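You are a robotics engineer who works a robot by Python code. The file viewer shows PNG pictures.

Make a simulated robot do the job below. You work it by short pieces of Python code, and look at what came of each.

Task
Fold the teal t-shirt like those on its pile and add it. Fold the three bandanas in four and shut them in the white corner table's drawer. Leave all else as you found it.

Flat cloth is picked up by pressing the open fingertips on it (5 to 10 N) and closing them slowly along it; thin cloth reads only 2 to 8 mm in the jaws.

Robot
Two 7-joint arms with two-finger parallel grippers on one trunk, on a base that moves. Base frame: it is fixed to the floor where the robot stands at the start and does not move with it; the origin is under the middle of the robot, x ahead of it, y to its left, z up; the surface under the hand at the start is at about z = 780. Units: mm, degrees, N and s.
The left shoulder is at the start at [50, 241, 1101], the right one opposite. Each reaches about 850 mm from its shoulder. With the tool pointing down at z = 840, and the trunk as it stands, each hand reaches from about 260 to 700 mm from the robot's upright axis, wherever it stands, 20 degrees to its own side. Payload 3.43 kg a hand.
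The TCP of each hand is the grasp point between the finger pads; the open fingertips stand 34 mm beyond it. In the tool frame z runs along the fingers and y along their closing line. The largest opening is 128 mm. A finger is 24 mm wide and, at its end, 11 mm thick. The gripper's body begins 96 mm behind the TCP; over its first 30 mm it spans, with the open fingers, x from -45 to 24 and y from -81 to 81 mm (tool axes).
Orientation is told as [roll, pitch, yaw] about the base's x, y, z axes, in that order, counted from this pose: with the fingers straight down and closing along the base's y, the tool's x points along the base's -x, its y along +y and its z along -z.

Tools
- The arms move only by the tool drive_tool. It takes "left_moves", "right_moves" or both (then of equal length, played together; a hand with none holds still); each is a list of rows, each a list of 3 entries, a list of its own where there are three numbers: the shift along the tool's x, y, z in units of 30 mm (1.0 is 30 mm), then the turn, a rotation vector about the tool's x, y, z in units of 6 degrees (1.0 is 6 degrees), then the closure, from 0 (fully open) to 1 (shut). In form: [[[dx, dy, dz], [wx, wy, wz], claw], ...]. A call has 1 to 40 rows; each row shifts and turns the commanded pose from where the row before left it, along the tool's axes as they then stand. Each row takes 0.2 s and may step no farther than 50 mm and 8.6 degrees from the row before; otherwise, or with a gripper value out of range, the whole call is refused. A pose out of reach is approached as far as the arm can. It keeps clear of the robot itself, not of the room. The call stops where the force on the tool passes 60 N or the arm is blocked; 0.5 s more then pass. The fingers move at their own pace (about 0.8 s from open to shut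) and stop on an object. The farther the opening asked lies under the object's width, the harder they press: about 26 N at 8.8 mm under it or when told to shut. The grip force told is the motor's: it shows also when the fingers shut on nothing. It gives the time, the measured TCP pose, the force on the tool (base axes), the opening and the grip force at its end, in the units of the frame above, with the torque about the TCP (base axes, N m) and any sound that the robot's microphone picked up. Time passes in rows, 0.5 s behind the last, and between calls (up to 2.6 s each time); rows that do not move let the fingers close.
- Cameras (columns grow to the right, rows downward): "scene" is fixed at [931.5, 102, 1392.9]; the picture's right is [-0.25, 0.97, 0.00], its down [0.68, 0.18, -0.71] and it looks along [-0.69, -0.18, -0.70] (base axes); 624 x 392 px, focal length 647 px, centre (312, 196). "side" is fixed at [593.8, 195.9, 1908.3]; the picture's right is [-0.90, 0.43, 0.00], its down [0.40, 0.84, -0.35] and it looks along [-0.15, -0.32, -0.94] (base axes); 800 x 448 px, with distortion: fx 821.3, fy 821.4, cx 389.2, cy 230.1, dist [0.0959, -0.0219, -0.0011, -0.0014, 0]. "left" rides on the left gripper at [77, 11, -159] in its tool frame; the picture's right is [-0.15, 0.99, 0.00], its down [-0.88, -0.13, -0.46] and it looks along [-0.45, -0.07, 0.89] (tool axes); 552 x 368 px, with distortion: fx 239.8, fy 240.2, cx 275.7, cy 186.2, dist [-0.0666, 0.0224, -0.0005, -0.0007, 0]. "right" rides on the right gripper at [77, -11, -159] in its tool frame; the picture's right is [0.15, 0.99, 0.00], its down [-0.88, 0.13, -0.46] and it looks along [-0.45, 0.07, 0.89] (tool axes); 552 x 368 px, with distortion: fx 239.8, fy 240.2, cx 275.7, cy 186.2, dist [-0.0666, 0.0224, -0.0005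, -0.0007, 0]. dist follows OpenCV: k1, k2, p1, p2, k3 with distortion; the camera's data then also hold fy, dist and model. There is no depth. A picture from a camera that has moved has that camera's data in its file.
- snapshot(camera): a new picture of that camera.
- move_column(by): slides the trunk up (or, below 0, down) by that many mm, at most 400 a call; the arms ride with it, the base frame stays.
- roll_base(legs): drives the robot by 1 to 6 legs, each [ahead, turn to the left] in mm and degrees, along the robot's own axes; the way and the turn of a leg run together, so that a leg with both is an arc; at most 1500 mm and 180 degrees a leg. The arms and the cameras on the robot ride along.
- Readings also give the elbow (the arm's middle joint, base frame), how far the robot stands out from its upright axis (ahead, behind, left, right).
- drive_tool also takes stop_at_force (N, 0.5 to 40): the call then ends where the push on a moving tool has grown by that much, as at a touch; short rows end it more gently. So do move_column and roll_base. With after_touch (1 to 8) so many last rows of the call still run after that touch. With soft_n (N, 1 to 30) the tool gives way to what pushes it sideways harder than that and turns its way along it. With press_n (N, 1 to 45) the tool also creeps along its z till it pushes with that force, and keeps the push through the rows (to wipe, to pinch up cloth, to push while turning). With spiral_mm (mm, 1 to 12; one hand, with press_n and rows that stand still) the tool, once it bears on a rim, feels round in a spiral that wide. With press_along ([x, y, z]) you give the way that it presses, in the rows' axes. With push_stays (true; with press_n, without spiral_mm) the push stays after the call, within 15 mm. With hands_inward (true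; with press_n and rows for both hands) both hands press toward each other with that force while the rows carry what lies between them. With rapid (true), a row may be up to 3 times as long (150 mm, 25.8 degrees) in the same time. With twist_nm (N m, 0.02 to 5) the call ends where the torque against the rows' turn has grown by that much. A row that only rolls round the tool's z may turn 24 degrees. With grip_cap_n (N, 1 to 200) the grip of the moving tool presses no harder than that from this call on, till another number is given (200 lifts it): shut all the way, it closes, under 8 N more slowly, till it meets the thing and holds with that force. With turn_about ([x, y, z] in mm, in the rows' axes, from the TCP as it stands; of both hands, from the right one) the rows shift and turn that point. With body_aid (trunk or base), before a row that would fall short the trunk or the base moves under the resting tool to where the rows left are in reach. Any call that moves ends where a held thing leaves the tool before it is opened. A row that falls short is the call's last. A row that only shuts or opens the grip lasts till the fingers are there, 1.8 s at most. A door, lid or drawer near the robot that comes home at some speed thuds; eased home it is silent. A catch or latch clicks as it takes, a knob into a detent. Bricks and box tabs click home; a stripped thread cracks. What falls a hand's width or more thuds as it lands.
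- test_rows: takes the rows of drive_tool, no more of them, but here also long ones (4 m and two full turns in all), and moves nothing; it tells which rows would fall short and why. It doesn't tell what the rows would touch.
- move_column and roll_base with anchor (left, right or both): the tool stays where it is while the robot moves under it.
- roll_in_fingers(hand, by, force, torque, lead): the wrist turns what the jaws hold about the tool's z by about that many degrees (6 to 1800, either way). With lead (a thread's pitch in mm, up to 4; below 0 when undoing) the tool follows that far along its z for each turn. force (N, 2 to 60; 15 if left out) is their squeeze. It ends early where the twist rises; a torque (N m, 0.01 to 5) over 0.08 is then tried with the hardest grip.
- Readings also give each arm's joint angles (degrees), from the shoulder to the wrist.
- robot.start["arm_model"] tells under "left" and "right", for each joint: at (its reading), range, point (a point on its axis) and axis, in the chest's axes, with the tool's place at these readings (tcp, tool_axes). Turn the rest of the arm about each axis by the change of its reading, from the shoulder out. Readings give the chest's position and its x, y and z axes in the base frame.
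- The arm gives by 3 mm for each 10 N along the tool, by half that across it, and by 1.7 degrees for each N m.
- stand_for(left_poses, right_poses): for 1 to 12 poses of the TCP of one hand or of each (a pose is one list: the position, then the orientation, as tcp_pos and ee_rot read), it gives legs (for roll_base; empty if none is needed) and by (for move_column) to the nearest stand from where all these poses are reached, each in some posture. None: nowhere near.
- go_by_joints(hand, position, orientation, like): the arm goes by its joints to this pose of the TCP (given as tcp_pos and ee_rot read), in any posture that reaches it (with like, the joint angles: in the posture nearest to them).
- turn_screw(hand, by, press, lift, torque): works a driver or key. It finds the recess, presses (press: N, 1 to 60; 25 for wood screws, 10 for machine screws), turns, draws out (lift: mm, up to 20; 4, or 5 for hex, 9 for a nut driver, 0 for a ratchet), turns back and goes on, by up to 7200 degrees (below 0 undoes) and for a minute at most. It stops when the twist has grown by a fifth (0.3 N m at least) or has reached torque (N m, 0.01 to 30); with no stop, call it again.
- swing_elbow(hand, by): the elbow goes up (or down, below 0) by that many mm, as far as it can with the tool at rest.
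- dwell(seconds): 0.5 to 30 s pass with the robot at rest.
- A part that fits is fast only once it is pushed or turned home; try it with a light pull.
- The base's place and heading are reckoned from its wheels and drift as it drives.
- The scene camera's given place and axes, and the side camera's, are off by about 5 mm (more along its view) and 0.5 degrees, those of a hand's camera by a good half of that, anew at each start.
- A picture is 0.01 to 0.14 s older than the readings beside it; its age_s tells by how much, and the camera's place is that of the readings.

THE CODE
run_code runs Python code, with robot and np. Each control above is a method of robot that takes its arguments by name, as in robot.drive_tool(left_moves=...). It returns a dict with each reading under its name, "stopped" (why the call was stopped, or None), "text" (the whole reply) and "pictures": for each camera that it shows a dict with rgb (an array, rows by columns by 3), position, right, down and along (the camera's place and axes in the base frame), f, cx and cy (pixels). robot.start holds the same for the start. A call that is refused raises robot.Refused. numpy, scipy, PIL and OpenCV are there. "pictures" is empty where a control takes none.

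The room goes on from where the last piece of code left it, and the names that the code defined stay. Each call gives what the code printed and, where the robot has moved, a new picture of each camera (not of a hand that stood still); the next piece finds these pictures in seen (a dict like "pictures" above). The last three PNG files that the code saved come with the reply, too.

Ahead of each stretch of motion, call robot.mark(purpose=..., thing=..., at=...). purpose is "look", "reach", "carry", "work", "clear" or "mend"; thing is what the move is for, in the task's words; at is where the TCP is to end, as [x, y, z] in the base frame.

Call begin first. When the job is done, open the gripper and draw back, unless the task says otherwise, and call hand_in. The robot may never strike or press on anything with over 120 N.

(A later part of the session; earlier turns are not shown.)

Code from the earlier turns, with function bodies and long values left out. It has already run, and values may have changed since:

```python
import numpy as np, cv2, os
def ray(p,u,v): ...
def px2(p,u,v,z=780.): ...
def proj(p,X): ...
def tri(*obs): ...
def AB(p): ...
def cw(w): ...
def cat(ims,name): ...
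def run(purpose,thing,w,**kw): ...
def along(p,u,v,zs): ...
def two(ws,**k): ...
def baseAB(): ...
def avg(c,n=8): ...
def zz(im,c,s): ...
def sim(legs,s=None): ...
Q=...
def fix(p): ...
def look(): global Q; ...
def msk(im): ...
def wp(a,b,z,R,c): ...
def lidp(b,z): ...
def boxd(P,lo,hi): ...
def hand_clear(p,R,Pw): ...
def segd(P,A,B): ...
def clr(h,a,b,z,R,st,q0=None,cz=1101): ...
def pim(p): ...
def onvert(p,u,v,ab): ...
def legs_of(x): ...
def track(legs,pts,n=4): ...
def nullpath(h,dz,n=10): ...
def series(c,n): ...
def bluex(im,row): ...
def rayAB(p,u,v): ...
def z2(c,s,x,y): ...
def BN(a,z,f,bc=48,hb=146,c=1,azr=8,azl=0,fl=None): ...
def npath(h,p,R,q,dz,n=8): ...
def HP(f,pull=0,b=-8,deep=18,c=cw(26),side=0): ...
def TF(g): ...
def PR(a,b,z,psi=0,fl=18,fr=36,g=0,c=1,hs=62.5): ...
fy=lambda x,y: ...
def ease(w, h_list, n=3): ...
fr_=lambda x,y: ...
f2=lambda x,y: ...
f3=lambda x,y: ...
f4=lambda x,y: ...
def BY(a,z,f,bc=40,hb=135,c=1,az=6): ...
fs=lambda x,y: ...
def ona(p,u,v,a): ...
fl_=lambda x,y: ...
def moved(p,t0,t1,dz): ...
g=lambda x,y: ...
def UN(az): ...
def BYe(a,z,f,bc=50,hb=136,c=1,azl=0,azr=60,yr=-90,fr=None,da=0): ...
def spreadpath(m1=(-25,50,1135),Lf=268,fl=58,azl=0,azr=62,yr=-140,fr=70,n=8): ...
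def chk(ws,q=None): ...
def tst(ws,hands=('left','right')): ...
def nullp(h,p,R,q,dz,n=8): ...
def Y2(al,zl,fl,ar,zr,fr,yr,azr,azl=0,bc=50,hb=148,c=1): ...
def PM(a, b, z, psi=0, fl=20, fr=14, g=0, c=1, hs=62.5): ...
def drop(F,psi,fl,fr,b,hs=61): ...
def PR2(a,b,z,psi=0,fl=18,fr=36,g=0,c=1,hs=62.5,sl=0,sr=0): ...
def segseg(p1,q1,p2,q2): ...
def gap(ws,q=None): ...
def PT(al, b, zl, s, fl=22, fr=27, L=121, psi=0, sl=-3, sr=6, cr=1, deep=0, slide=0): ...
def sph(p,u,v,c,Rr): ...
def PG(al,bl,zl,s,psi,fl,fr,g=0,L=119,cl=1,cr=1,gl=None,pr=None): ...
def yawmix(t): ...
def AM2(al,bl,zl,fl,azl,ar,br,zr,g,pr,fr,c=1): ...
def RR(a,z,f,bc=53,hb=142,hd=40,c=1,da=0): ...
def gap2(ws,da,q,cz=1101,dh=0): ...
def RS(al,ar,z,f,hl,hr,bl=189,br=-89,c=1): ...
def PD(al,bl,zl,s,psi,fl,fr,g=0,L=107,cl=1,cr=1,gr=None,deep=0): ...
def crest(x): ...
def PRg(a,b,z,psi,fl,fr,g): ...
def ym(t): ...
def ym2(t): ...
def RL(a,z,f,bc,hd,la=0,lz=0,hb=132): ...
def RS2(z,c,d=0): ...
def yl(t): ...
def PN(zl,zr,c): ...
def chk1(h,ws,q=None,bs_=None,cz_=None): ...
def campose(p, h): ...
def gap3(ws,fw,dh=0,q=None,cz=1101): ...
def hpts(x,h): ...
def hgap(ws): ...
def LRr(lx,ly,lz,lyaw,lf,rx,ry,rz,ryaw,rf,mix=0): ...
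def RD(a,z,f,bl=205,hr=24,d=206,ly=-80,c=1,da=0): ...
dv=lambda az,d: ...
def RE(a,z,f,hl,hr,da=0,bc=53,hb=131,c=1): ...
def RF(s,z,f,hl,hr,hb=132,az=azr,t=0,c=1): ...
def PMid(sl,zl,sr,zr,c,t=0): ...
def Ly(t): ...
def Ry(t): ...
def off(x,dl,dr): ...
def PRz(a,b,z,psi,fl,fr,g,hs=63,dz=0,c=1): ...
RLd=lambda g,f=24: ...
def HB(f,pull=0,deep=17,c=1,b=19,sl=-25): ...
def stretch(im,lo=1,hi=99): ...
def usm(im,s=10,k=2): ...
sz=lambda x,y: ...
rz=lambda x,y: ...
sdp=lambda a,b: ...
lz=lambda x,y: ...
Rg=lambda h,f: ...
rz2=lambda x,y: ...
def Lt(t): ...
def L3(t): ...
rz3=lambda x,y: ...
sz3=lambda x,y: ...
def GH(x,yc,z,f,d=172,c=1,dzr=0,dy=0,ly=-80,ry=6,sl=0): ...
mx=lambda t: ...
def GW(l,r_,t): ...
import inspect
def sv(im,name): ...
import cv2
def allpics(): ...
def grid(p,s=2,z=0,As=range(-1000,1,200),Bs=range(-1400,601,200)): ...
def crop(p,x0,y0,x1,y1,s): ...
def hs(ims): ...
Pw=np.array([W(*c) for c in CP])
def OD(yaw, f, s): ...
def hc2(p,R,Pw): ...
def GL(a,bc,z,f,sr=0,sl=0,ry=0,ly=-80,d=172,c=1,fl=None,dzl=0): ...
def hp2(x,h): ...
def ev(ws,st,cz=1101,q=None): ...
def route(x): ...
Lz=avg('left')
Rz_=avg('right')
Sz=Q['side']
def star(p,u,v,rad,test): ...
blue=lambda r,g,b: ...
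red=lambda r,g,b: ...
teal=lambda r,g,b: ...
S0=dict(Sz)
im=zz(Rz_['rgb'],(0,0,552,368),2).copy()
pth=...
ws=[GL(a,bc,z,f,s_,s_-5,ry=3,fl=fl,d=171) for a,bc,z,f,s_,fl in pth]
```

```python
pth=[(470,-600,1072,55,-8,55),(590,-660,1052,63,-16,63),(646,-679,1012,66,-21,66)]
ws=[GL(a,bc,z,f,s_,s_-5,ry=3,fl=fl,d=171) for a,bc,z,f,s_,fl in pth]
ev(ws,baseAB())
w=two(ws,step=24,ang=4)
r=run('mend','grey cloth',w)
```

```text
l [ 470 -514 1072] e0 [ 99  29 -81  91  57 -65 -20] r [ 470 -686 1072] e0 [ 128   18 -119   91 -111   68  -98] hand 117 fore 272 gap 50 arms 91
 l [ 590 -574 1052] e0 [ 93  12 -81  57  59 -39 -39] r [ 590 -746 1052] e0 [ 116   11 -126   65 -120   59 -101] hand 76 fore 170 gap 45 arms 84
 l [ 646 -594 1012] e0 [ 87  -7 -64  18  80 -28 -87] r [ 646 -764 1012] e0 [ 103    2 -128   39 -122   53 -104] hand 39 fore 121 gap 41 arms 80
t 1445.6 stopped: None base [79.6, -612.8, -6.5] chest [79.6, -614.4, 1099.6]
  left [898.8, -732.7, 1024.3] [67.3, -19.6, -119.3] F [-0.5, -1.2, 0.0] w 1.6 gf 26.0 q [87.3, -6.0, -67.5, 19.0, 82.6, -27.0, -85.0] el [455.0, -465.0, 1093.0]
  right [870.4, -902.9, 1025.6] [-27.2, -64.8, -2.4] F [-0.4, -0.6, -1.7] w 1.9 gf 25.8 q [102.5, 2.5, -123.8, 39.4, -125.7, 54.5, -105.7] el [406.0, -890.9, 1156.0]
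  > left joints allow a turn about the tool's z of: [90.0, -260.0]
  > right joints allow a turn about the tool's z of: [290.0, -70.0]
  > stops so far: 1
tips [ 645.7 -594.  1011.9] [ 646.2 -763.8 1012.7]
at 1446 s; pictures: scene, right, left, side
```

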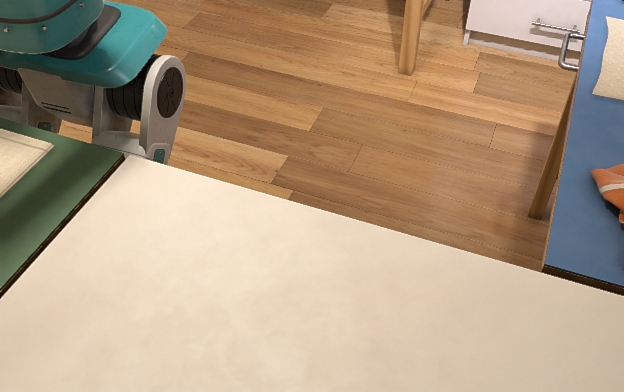

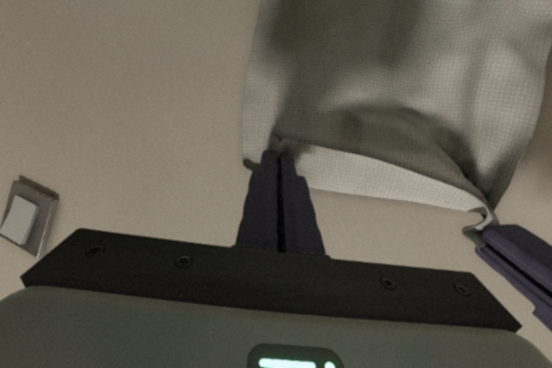

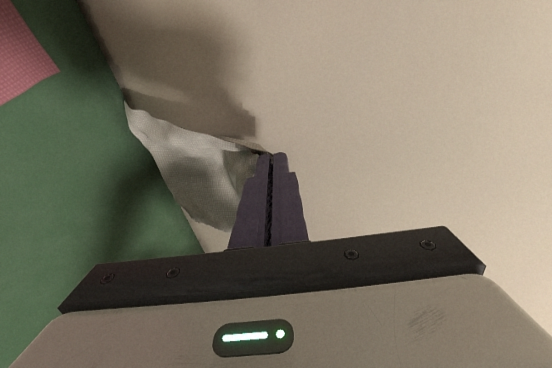

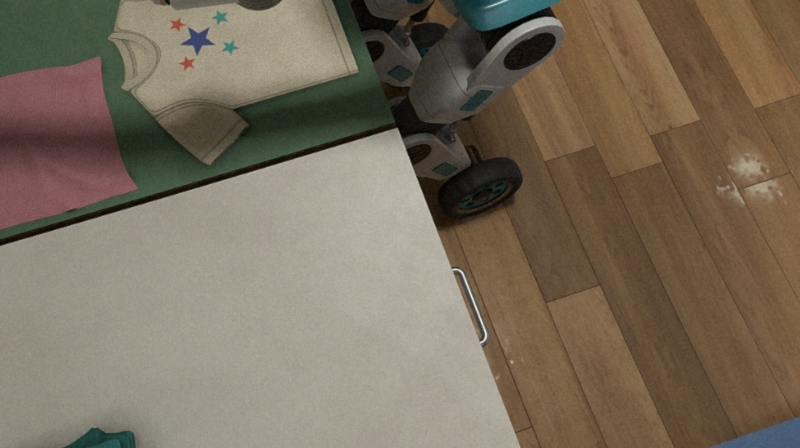

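```python
Lz2=avg('left')
for uv in((124,101),(131,130),(160,170),(204,252)): print(uv,along(Lz2,*uv,(790,805,820,835)))
print('pink corner',along(Lz2,60,71,(782,)),'edge',along(Lz2,98,50,(780,)))
sv(zz(usm(Lz2['rgb'],6,1.5),(40,30,300,270),3.6),'z1.png')
```

```text
left noise 5.295878069692485
(124, 101) [[677.0, -613.0, 790.0], [669.0, -604.0, 805.0], [660.0, -594.0, 820.0], [651.0, -585.0, 835.0]]
(131, 130) [[667.0, -652.0, 790.0], [659.0, -640.0, 805.0], [651.0, -629.0, 820.0], [642.0, -617.0, 835.0]]
(160, 170) [[677.0, -745.0, 790.0], [668.0, -729.0, 805.0], [660.0, -712.0, 820.0], [651.0, -695.0, 835.0]]
(204, 252) [[675.0, -1100.0, 790.0], [666.0, -1065.0, 805.0], [658.0, -1029.0, 820.0], [649.0, -993.0, 835.0]]
pink corner [[636.0, -557.0, 782.0]] edge [[684.0, -556.0, 780.0]]
at 1448 s; pictures: z1.png
```

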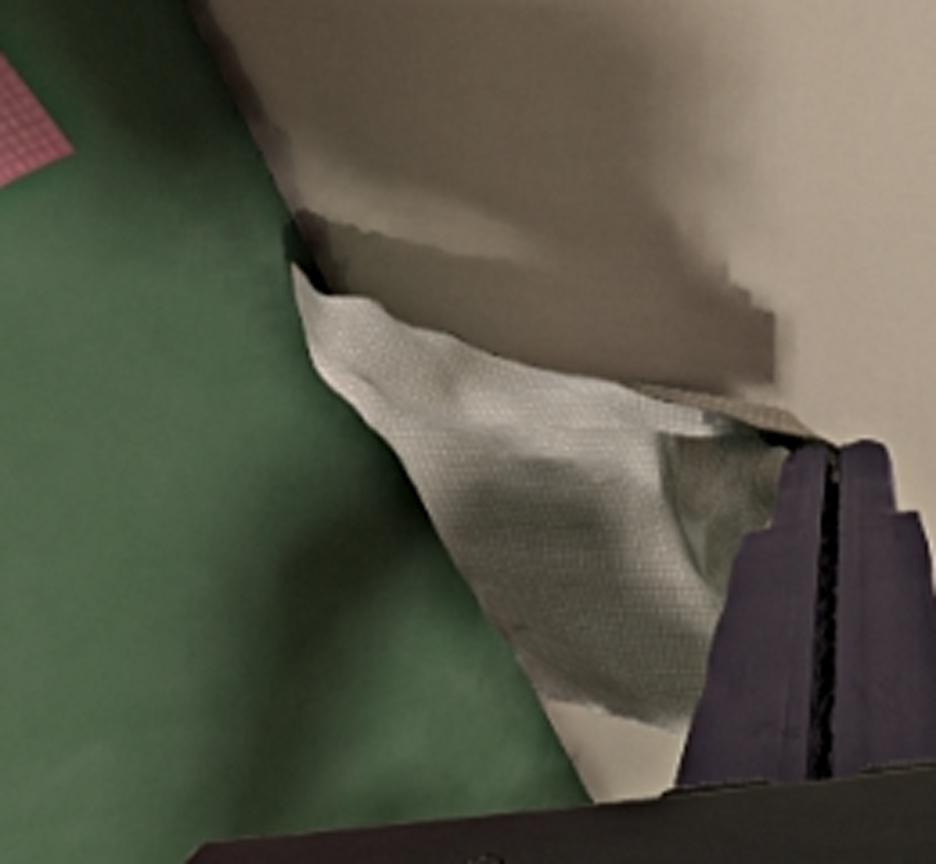

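```python
pth=[(643,-672,988,66,-21,66),(626,-673,963,63,-23,63),(592,-676,930,58,-25,56),(560,-679,900,54,-27,50),(524,-682,865,50,-27,42),(489,-685,830,46,-24,34),(459,-688,803,42,-18,28),(443,-689,793,38,-13,24)]
ws=[GL(a,bc,z,f,s_,s_-5,ry=3,fl=fl,d=172) for a,bc,z,f,s_,fl in pth]
ev(ws,baseAB())
w=two(ws,step=15,ang=3);print(len(w['left']))
r=run('mend','grey cloth',w)
```

```text
l [ 643 -586  988] e0 [ 84  -3 -69  25  80 -25 -81] r [ 643 -758  988] e0 [ 100    2 -125   40 -128   55 -102] hand 34 fore 115 gap 42 arms 81
 l [ 626 -587  963] e0 [ 82   2 -71  33  79 -27 -76] r [ 626 -759  963] e0 [ 100    2 -125   43 -127   58 -101] hand 35 fore 117 gap 39 arms 78
 l [ 592 -590  930] e0 [ 80   8 -73  44  77 -32 -68] r [ 592 -762  930] e0 [ 101    4 -126   52 -125   64  -99] hand 29 fore 123 gap 35 arms 74
 l [ 560 -593  900] e0 [ 77  11 -74  51  78 -36 -64] r [ 560 -765  900] e0 [ 101    6 -126   59 -124   69  -97] hand 31 fore 132 gap 32 arms 69
 l [ 524 -596  865] e0 [ 76  14 -75  57  78 -41 -57] r [ 524 -768  865] e0 [ 101    8 -127   68 -123   71  -93] hand 29 fore 139 gap 31 arms 65
 l [ 489 -599  830] e0 [ 76  14 -78  61  76 -47 -48] r [ 489 -771  830] e0 [ 101   13 -128   77 -124   71  -90] hand 31 fore 145 gap 30 arms 65
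 l [ 459 -602  803] e0 [ 77  13 -82  63  72 -53 -37] r [ 459 -774  803] e0 [ 102   20 -128   87 -125   66  -89] hand 39 fore 146 gap 34 arms 71
 l [ 443 -603  793] e0 [ 78  10 -84  63  72 -59 -32] r [ 443 -775  793] e0 [ 103   24 -127   91 -123   62  -93] hand 40 fore 138 gap 39 arms 77
24
t 1453.9 stopped: None base [79.6, -612.8, -6.5] chest [79.7, -614.3, 1100.5]
  left [712.4, -713.9, 823.0] [21.9, -20.0, -97.4] F [-0.9, -1.5, -1.0] w 1.6 gf 26.1 q [79.2, 9.7, -85.1, 62.2, 72.9, -59.0, -32.9] el [462.0, -382.0, 1044.0]
  right [676.4, -887.3, 818.5] [-15.3, -37.3, -5.6] F [0.4, -0.1, 0.1] w 1.9 gf 25.8 q [102.3, 24.6, -126.7, 90.8, -123.5, 62.1, -93.1] el [372.0, -1006.0, 1150.0]
  > left joints allow a turn about the tool's z of: [140.0, -230.0]
  > right joints allow a turn about the tool's z of: [300.0, -80.0]
  > stops so far: 1
tips [ 443.8 -601.1  793.4] [ 443.6 -775.3  792.4]
at 1454 s; pictures: scene, right, left, side
```

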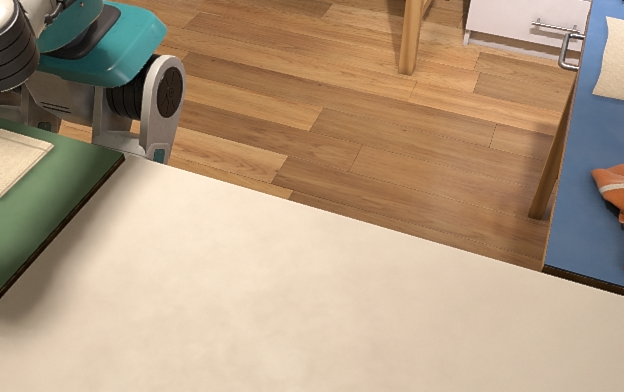

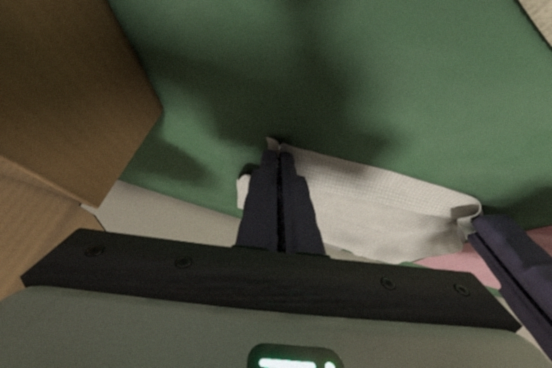

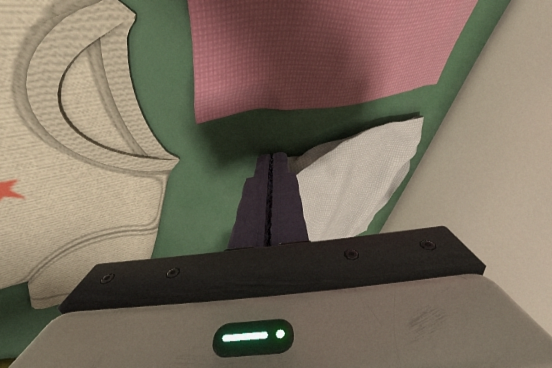

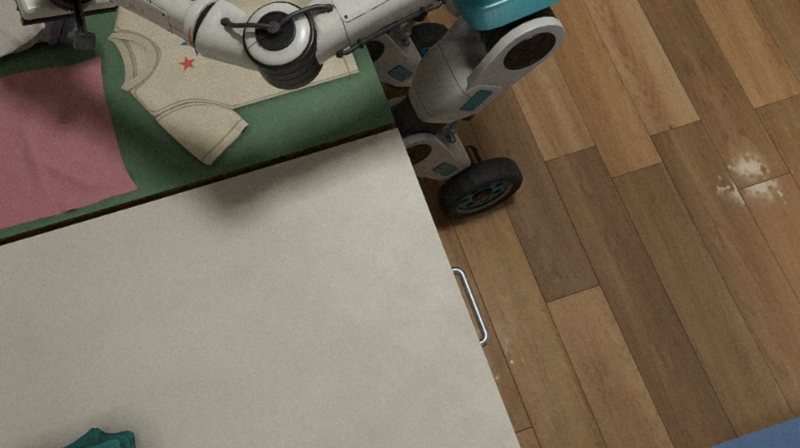

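```python
Lz3=avg('left');Rz3=avg('right');Sz3=avg('side')
print('L',[AB(px2(Lz3,u,v,783)).round().tolist() for u,v in((422,117),(368,226),(345,139),(310,160))])
print('R',[AB(px2(Rz3,u,v,783)).round().tolist() for u,v in((270,138),(238,180),(238,205),(360,163),(478,200),(390,262))])
cat([zz(usm(Lz3['rgb'],6,1.5),(230,90,440,250),4),zz(usm(Sz3['rgb'],6,1.5),(0,0,140,90),5)],'a1.png')
sv(zz(usm(Rz3['rgb'],6,1.5),(220,120,520,280),4.5),'a2.png')
```

```text
left noise 4.24719851672314
right noise 3.823971670701849
side noise 2.1819441526882093
L [[632.0, -597.0, 783.0], [630.0, -806.0, 783.0], [525.0, -602.0, 783.0], [487.0, -617.0, 783.0]]
R [[421.0, -784.0, 783.0], [519.0, -824.0, 783.0], [609.0, -836.0, 783.0], [422.0, -710.0, 783.0], [428.0, -614.0, 783.0], [667.0, -575.0, 783.0]]
at 1454 s; pictures: a1.png, a2.png
```

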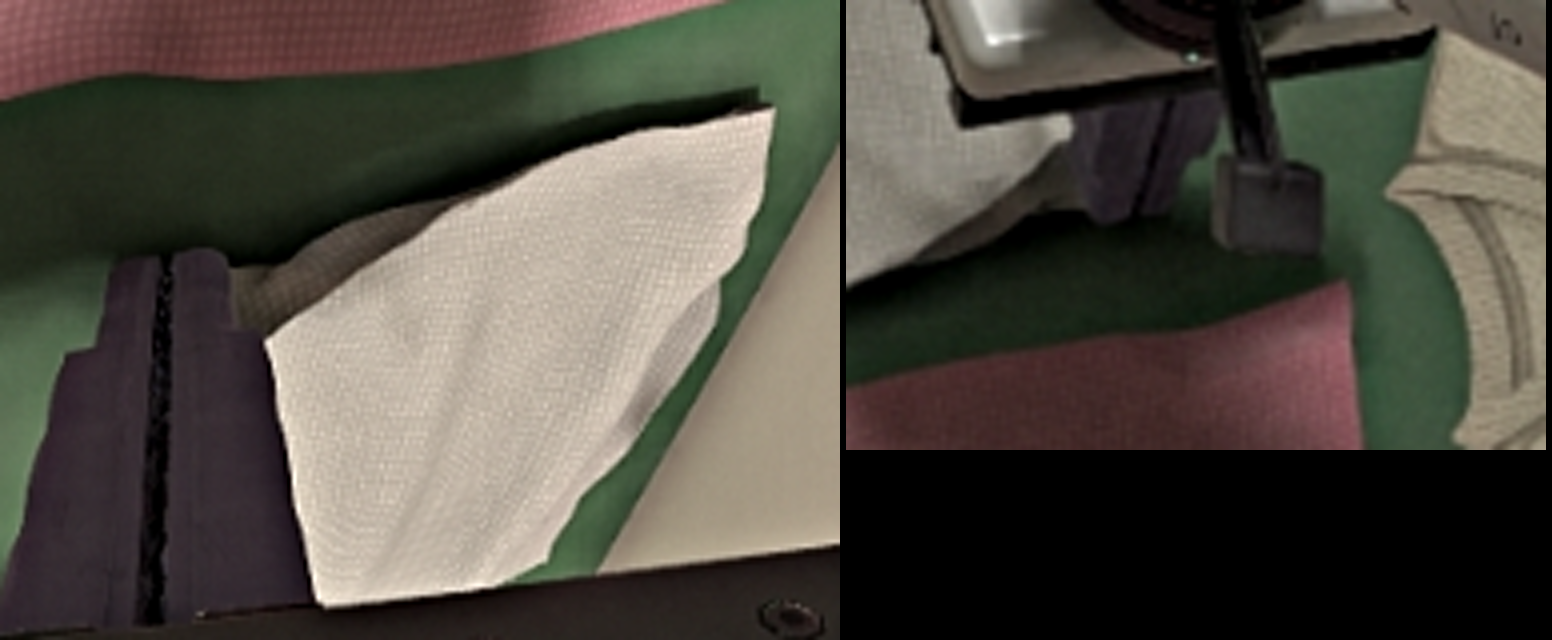

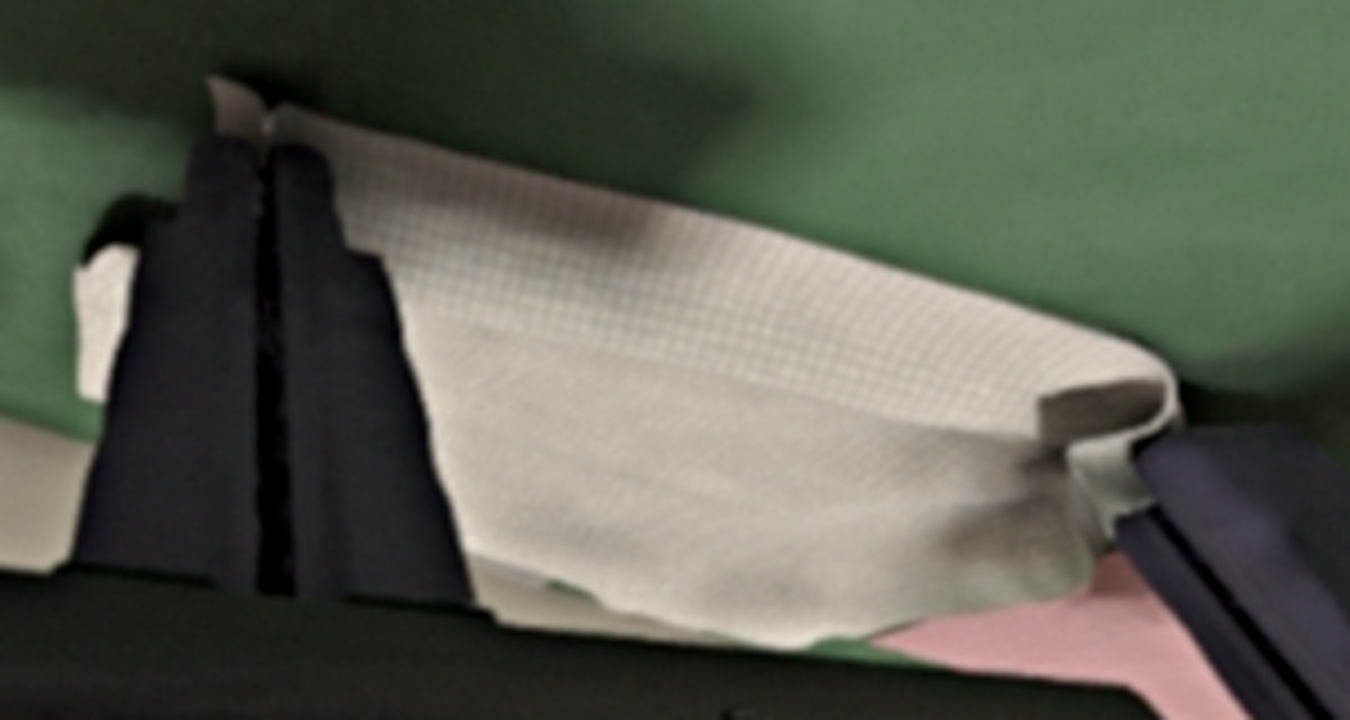

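```python
Lz3=avg('left',20)
g=Lz3['rgb'].copy()
cat([zz(usm(g,5,2.2),(330,105,435,240),7),zz(stretch(g[105:240,330:435],45,99.5),(0,0,105,135),7)],'b1.png')
print([AB(px2(Lz3,u,v,783)).round().tolist() for u,v in((423,117),(418,147),(410,161),(409,172),(391,197),(377,213),(367,230),(355,236))])
print([AB(px2(Rz3,u,v,783)).round().tolist() for u,v in((325,243),(343,249),(356,255),(395,264),(415,261))])
```

```text
left noise 5.133437438763729
[[634.0, -597.0, 783.0], [654.0, -645.0, 783.0], [653.0, -668.0, 783.0], [664.0, -692.0, 783.0], [652.0, -741.0, 783.0], [637.0, -773.0, 783.0], [633.0, -820.0, 783.0], [608.0, -824.0, 783.0]]
[[670.0, -686.0, 783.0], [673.0, -654.0, 783.0], [686.0, -627.0, 783.0], [670.0, -565.0, 783.0], [623.0, -557.0, 783.0]]
at 1454 s; pictures: b1.png
```

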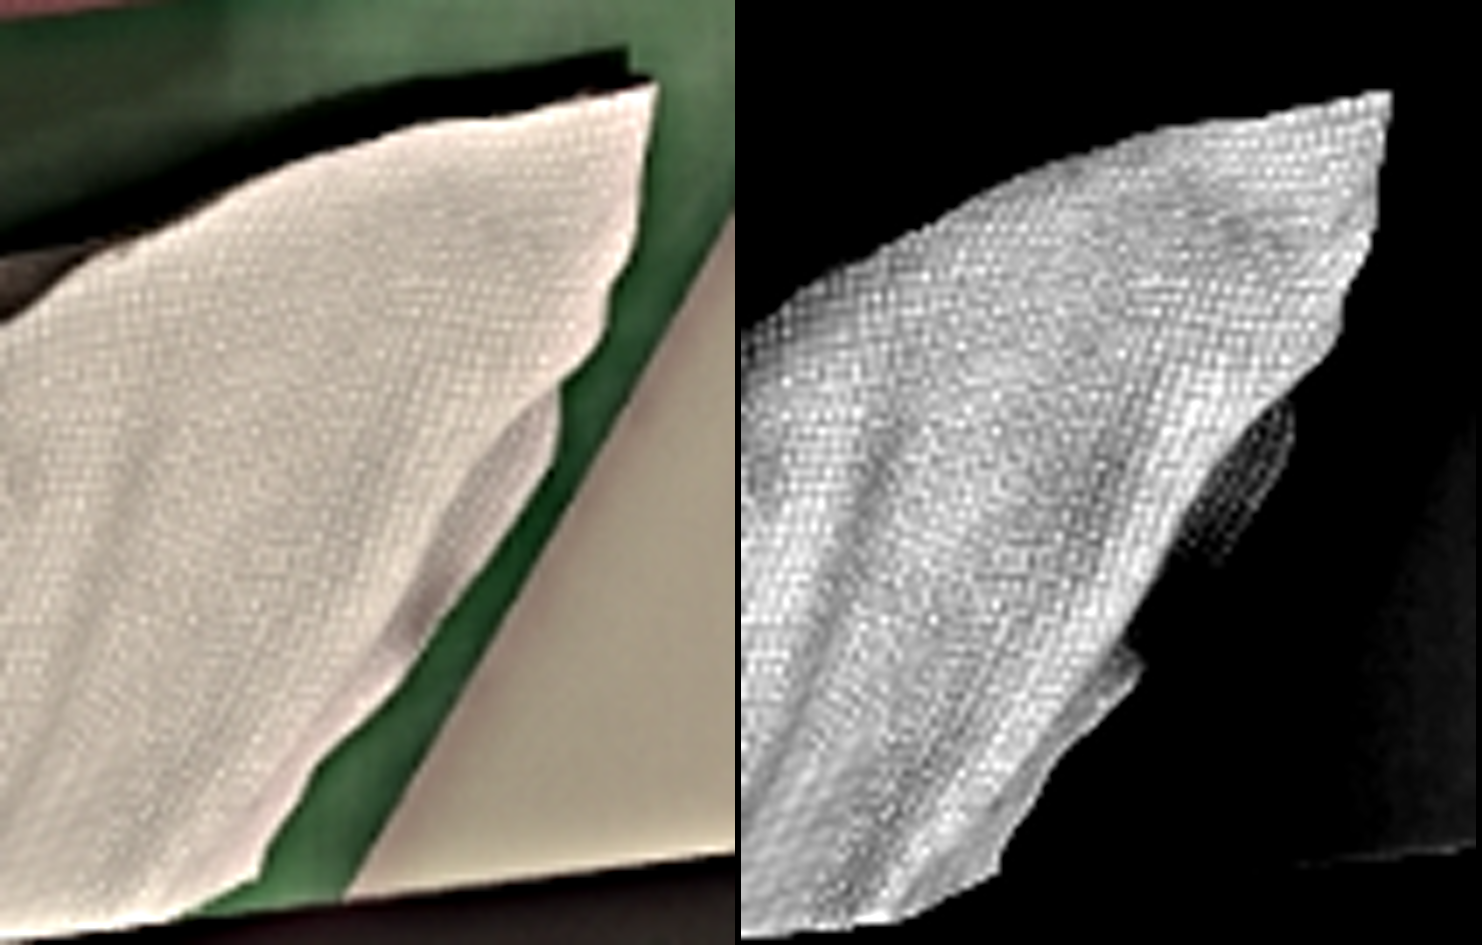

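```python
c30=cw(28)
Rl=OD(-80,20,-20);Rr=OD(3,38,-11)
ws=[(wp(436,-600,792,Rl,1),wp(435,-776,790,Rr,1))]
w={'left':[ws[0][0]+(2,),(None,None,c30,4),wp(436,-585,803,Rl,c30)+(2,),wp(425,-565,880,OD(-80,15,-15),c30)+(3,)],
   'right':[ws[0][1]+(2,),(None,None,c30,4),wp(428,-774,806,Rr,c30)+(2,),wp(385,-755,870,OD(3,36,-11),c30)+(3,)]}
ev([ws[0],(w['left'][2][:3],w['right'][2][:3]),(w['left'][3][:3],w['right'][3][:3])],baseAB())
r=run('mend','grey cloth',w)
```

```text
l [ 436 -600  792] e0 [ 78  10 -83  60  78 -61 -37] r [ 435 -776  790] e0 [ 103   27 -127   94 -125   61  -92] hand 46 fore 141 gap 53 arms 95
 l [ 436 -585  803] e0 [ 79  12 -82  62  78 -62 -37] r [ 428 -774  806] e0 [ 105   28 -126   97 -124   62  -92] hand 54 fore 149 gap 68 arms 110
 l [ 425 -565  880] e0 [ 88  11 -80  60  84 -76 -37] r [ 385 -755  870] e0 [ 113   29 -122  106 -115   70  -93] hand 80 fore 199 gap 57 arms 104
t 1467.0 stopped: None base [79.6, -612.8, -6.5] chest [79.8, -614.3, 1100.4]
  left [703.3, -676.8, 910.9] [13.1, -17.1, -93.0] F [0.0, -0.1, 0.7] w 28.5 gf 0.0 q [88.4, 11.5, -80.6, 60.7, 84.0, -75.8, -35.8] el [467.0, -373.0, 1095.0]
  right [622.5, -859.1, 897.3] [-13.2, -35.3, -5.5] F [1.0, -1.1, -1.0] w 27.8 gf 0.1 q [113.3, 29.4, -121.8, 105.9, -114.7, 70.6, -93.9] el [345.0, -1026.0, 1201.0]
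  > left joints allow a turn about the tool's z of: [130.0, -210.0]
  > right joints allow a turn about the tool's z of: [310.0, -80.0]
  > stops so far: 1
tips [ 424.5 -564.4  879.2] [ 385.1 -755.   870.3]
at 1467 s; pictures: scene, right, left, side
```

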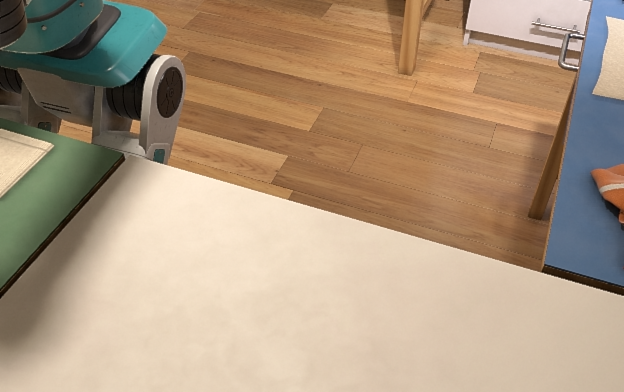

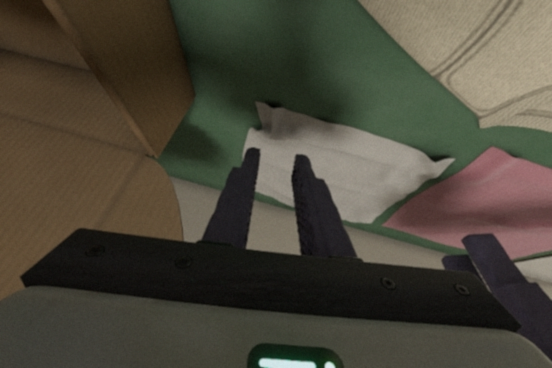

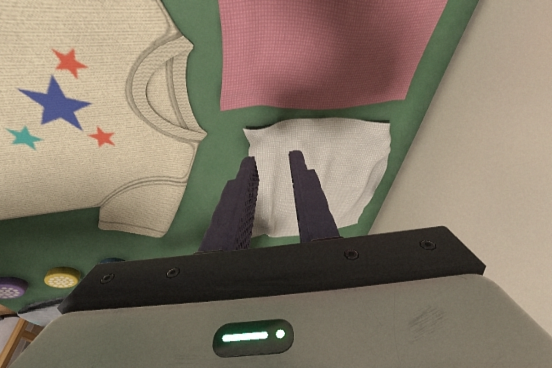

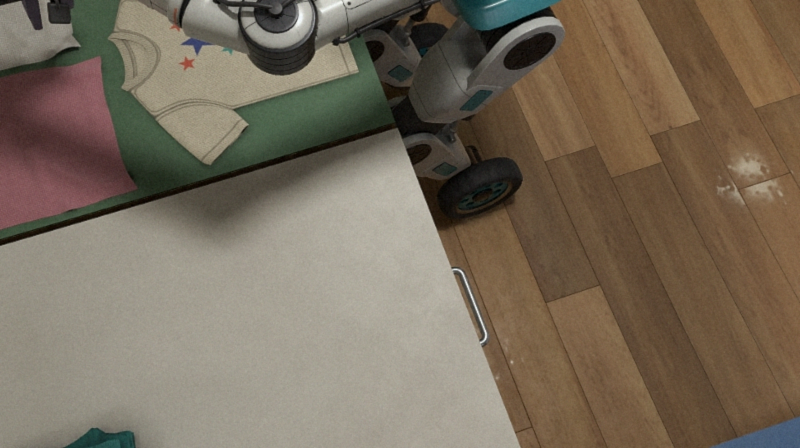

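```python
Lz4=avg('left');Rz4=avg('right')
print('L',[AB(px2(Lz4,u,v,784)).round().tolist() for u,v in((243,128),(390,123),(388,165),(357,222),(270,236))])
print('R',[AB(px2(Rz4,u,v,784)).round().tolist() for u,v in((256,102),(454,159),(372,223),(248,128))])
print('pink',[AB(px2(Lz4,u,v,783)).round().tolist() for u,v in((220,109),(405,100))])
cat([zz(usm(Lz4['rgb'],6,1.5),(210,90,420,250),3.6),zz(usm(Rz4['rgb'],6,1.5),(230,80,470,240),3.3)],'c1.png')
```

```text
left noise 4.4209767022579065
right noise 4.304967664998297
L [[411.0, -579.0, 784.0], [621.0, -592.0, 784.0], [649.0, -672.0, 784.0], [632.0, -816.0, 784.0], [447.0, -803.0, 784.0]]
R [[405.0, -801.0, 784.0], [414.0, -571.0, 784.0], [632.0, -575.0, 784.0], [452.0, -813.0, 784.0]]
pink [[387.0, -553.0, 783.0], [633.0, -560.0, 783.0]]
at 1467 s; pictures: c1.png
```

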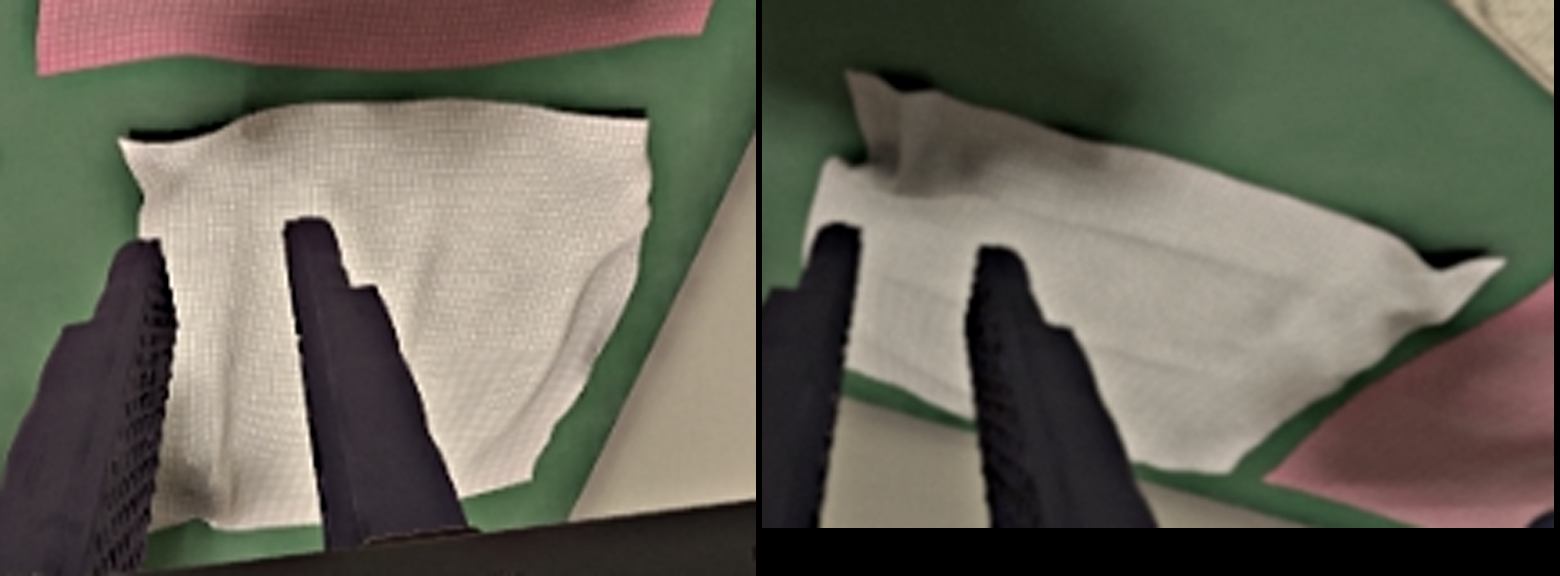

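```python
ws=[(wp(360,-500,950,OD(-65,20,-8),0.4),wp(300,-745,945,OD(3,30,-6),0.4)),(wp(235,-410,1010,OD(-45,22,0),0),wp(190,-750,1000,OD(3,25,0),0))]
ev(ws,baseAB())
r=run('clear','grey cloth',two(ws,step=36,ang=6))
```

```text
l [ 360 -500  950] e0 [ 95  26 -79  89  82 -86  -7] r [ 300 -745  945] e0 [ 124   38 -114  119  -98   77  -98] hand 136 fore 283 gap 93 arms 140
 l [ 235 -410 1010] e0 [ 105   44  -75  118   90 -100   26] r [ 190 -750 1000] e0 [ 135   49 -104  133  -79   83  -98] hand 178 fore 366 gap 168 arms 213
t 1469.4 stopped: None base [79.7, -612.8, -6.5] chest [79.8, -614.3, 1101.3]
  left [536.7, -501.6, 1041.5] [15.7, -15.5, -56.7] F [-1.1, 0.0, -2.2] w 128.0 gf 0.0 q [105.7, 44.5, -76.1, 117.7, 90.9, -99.2, 24.9] el [403.0, -203.0, 1169.0]
  right [434.5, -829.2, 1030.3] [-1.3, -25.1, -6.3] F [-0.8, 0.5, -1.3] w 128.0 gf 0.1 q [136.6, 48.4, -105.4, 133.6, -79.2, 82.3, -97.8] el [232.0, -1094.9, 1258.0]
  > left joints allow a turn about the tool's z of: [190.0, -140.0]
  > right joints allow a turn about the tool's z of: [280.0, -70.0]
  > stops so far: 1
tips [ 235.7 -409.8 1010. ] [ 189.6 -749.4  999.5]
at 1469 s; pictures: scene, right, left, side
```

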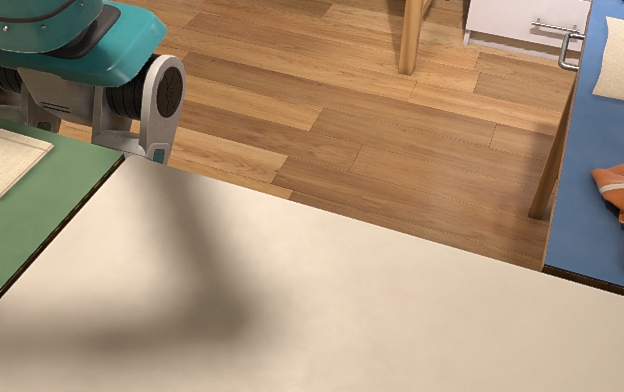

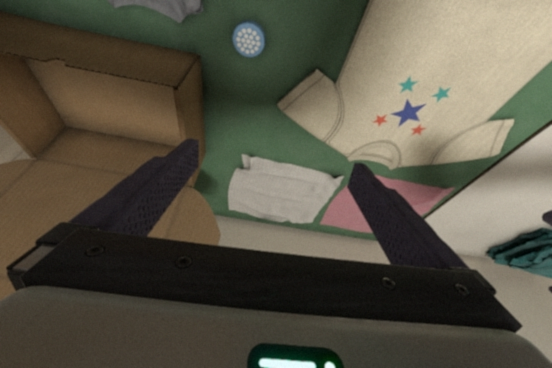

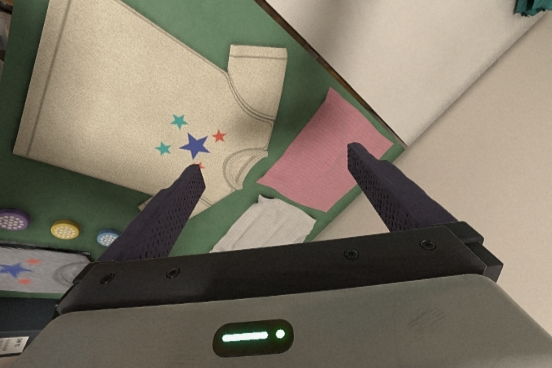

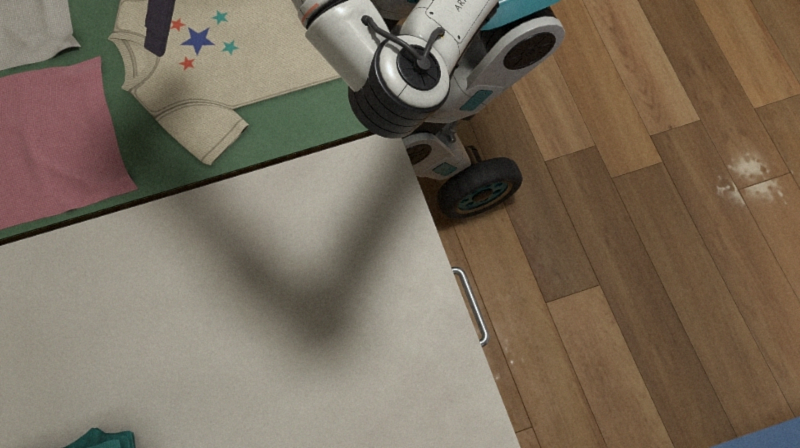

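```python
A=avg('side');B=avg('scene');P0s=robot.start['pictures']
sv(np.vstack([P0s['side']['rgb'],A['rgb']]),'d1.png')
sv(np.hstack([P0s['scene']['rgb'],B['rgb']]),'d2.png')
cat([zz(P0s['side']['rgb'],(420,240,520,370),4),zz(A['rgb'],(420,240,520,370),4),zz(P0s['side']['rgb'],(40,400,160,448),4),zz(A['rgb'],(40,400,160,448),4)],'d3.png')
```

```text
side noise 2.18073700018763
scene noise 0.6152102883317511
at 1469 s; pictures: d1.png, d2.png, d3.png
```

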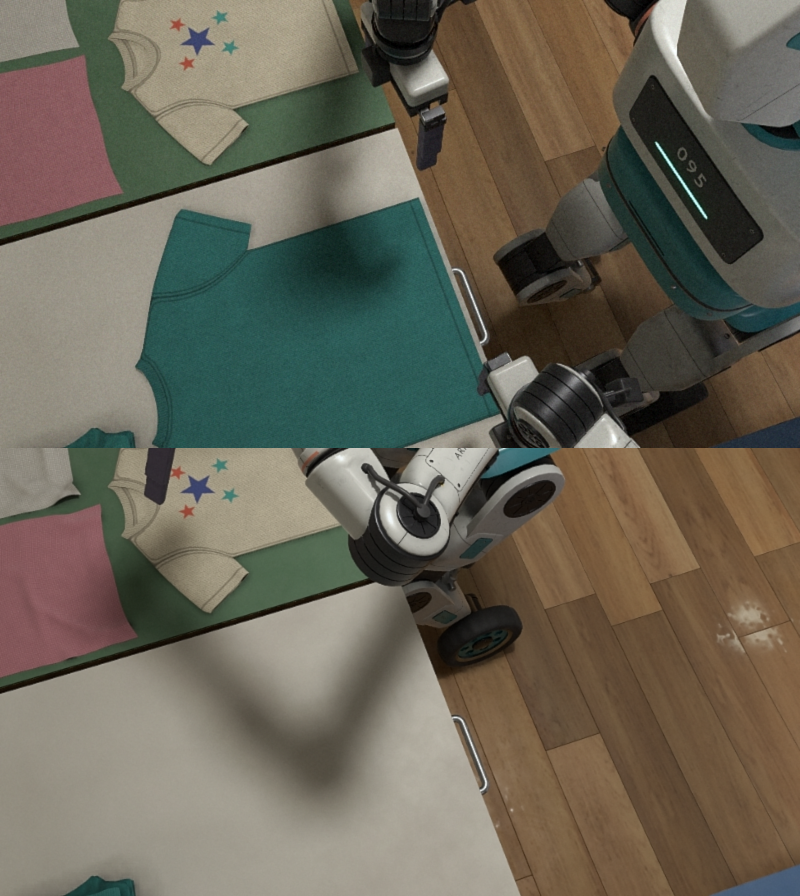

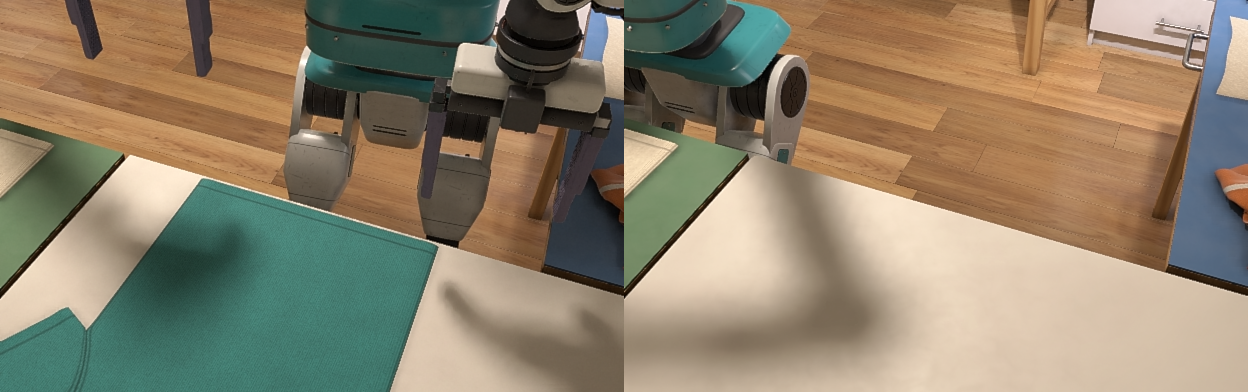

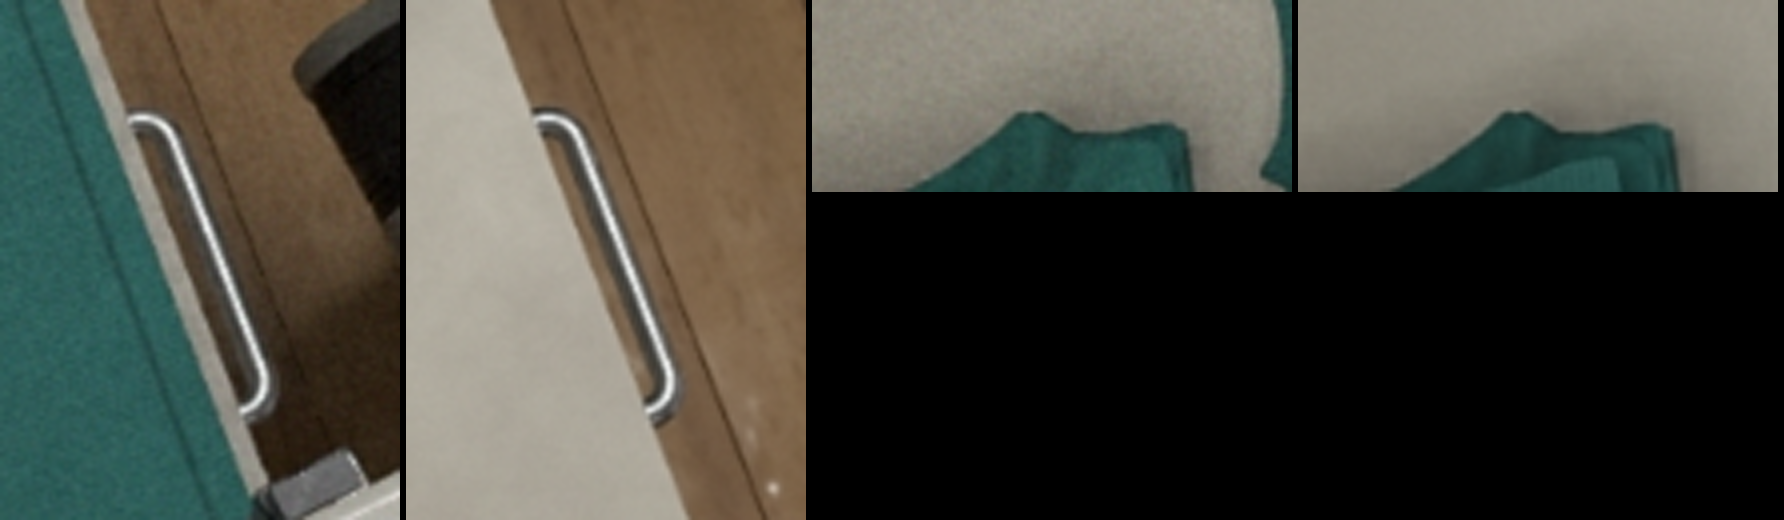

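Request:
hand_in()

```text
Handed in.
```

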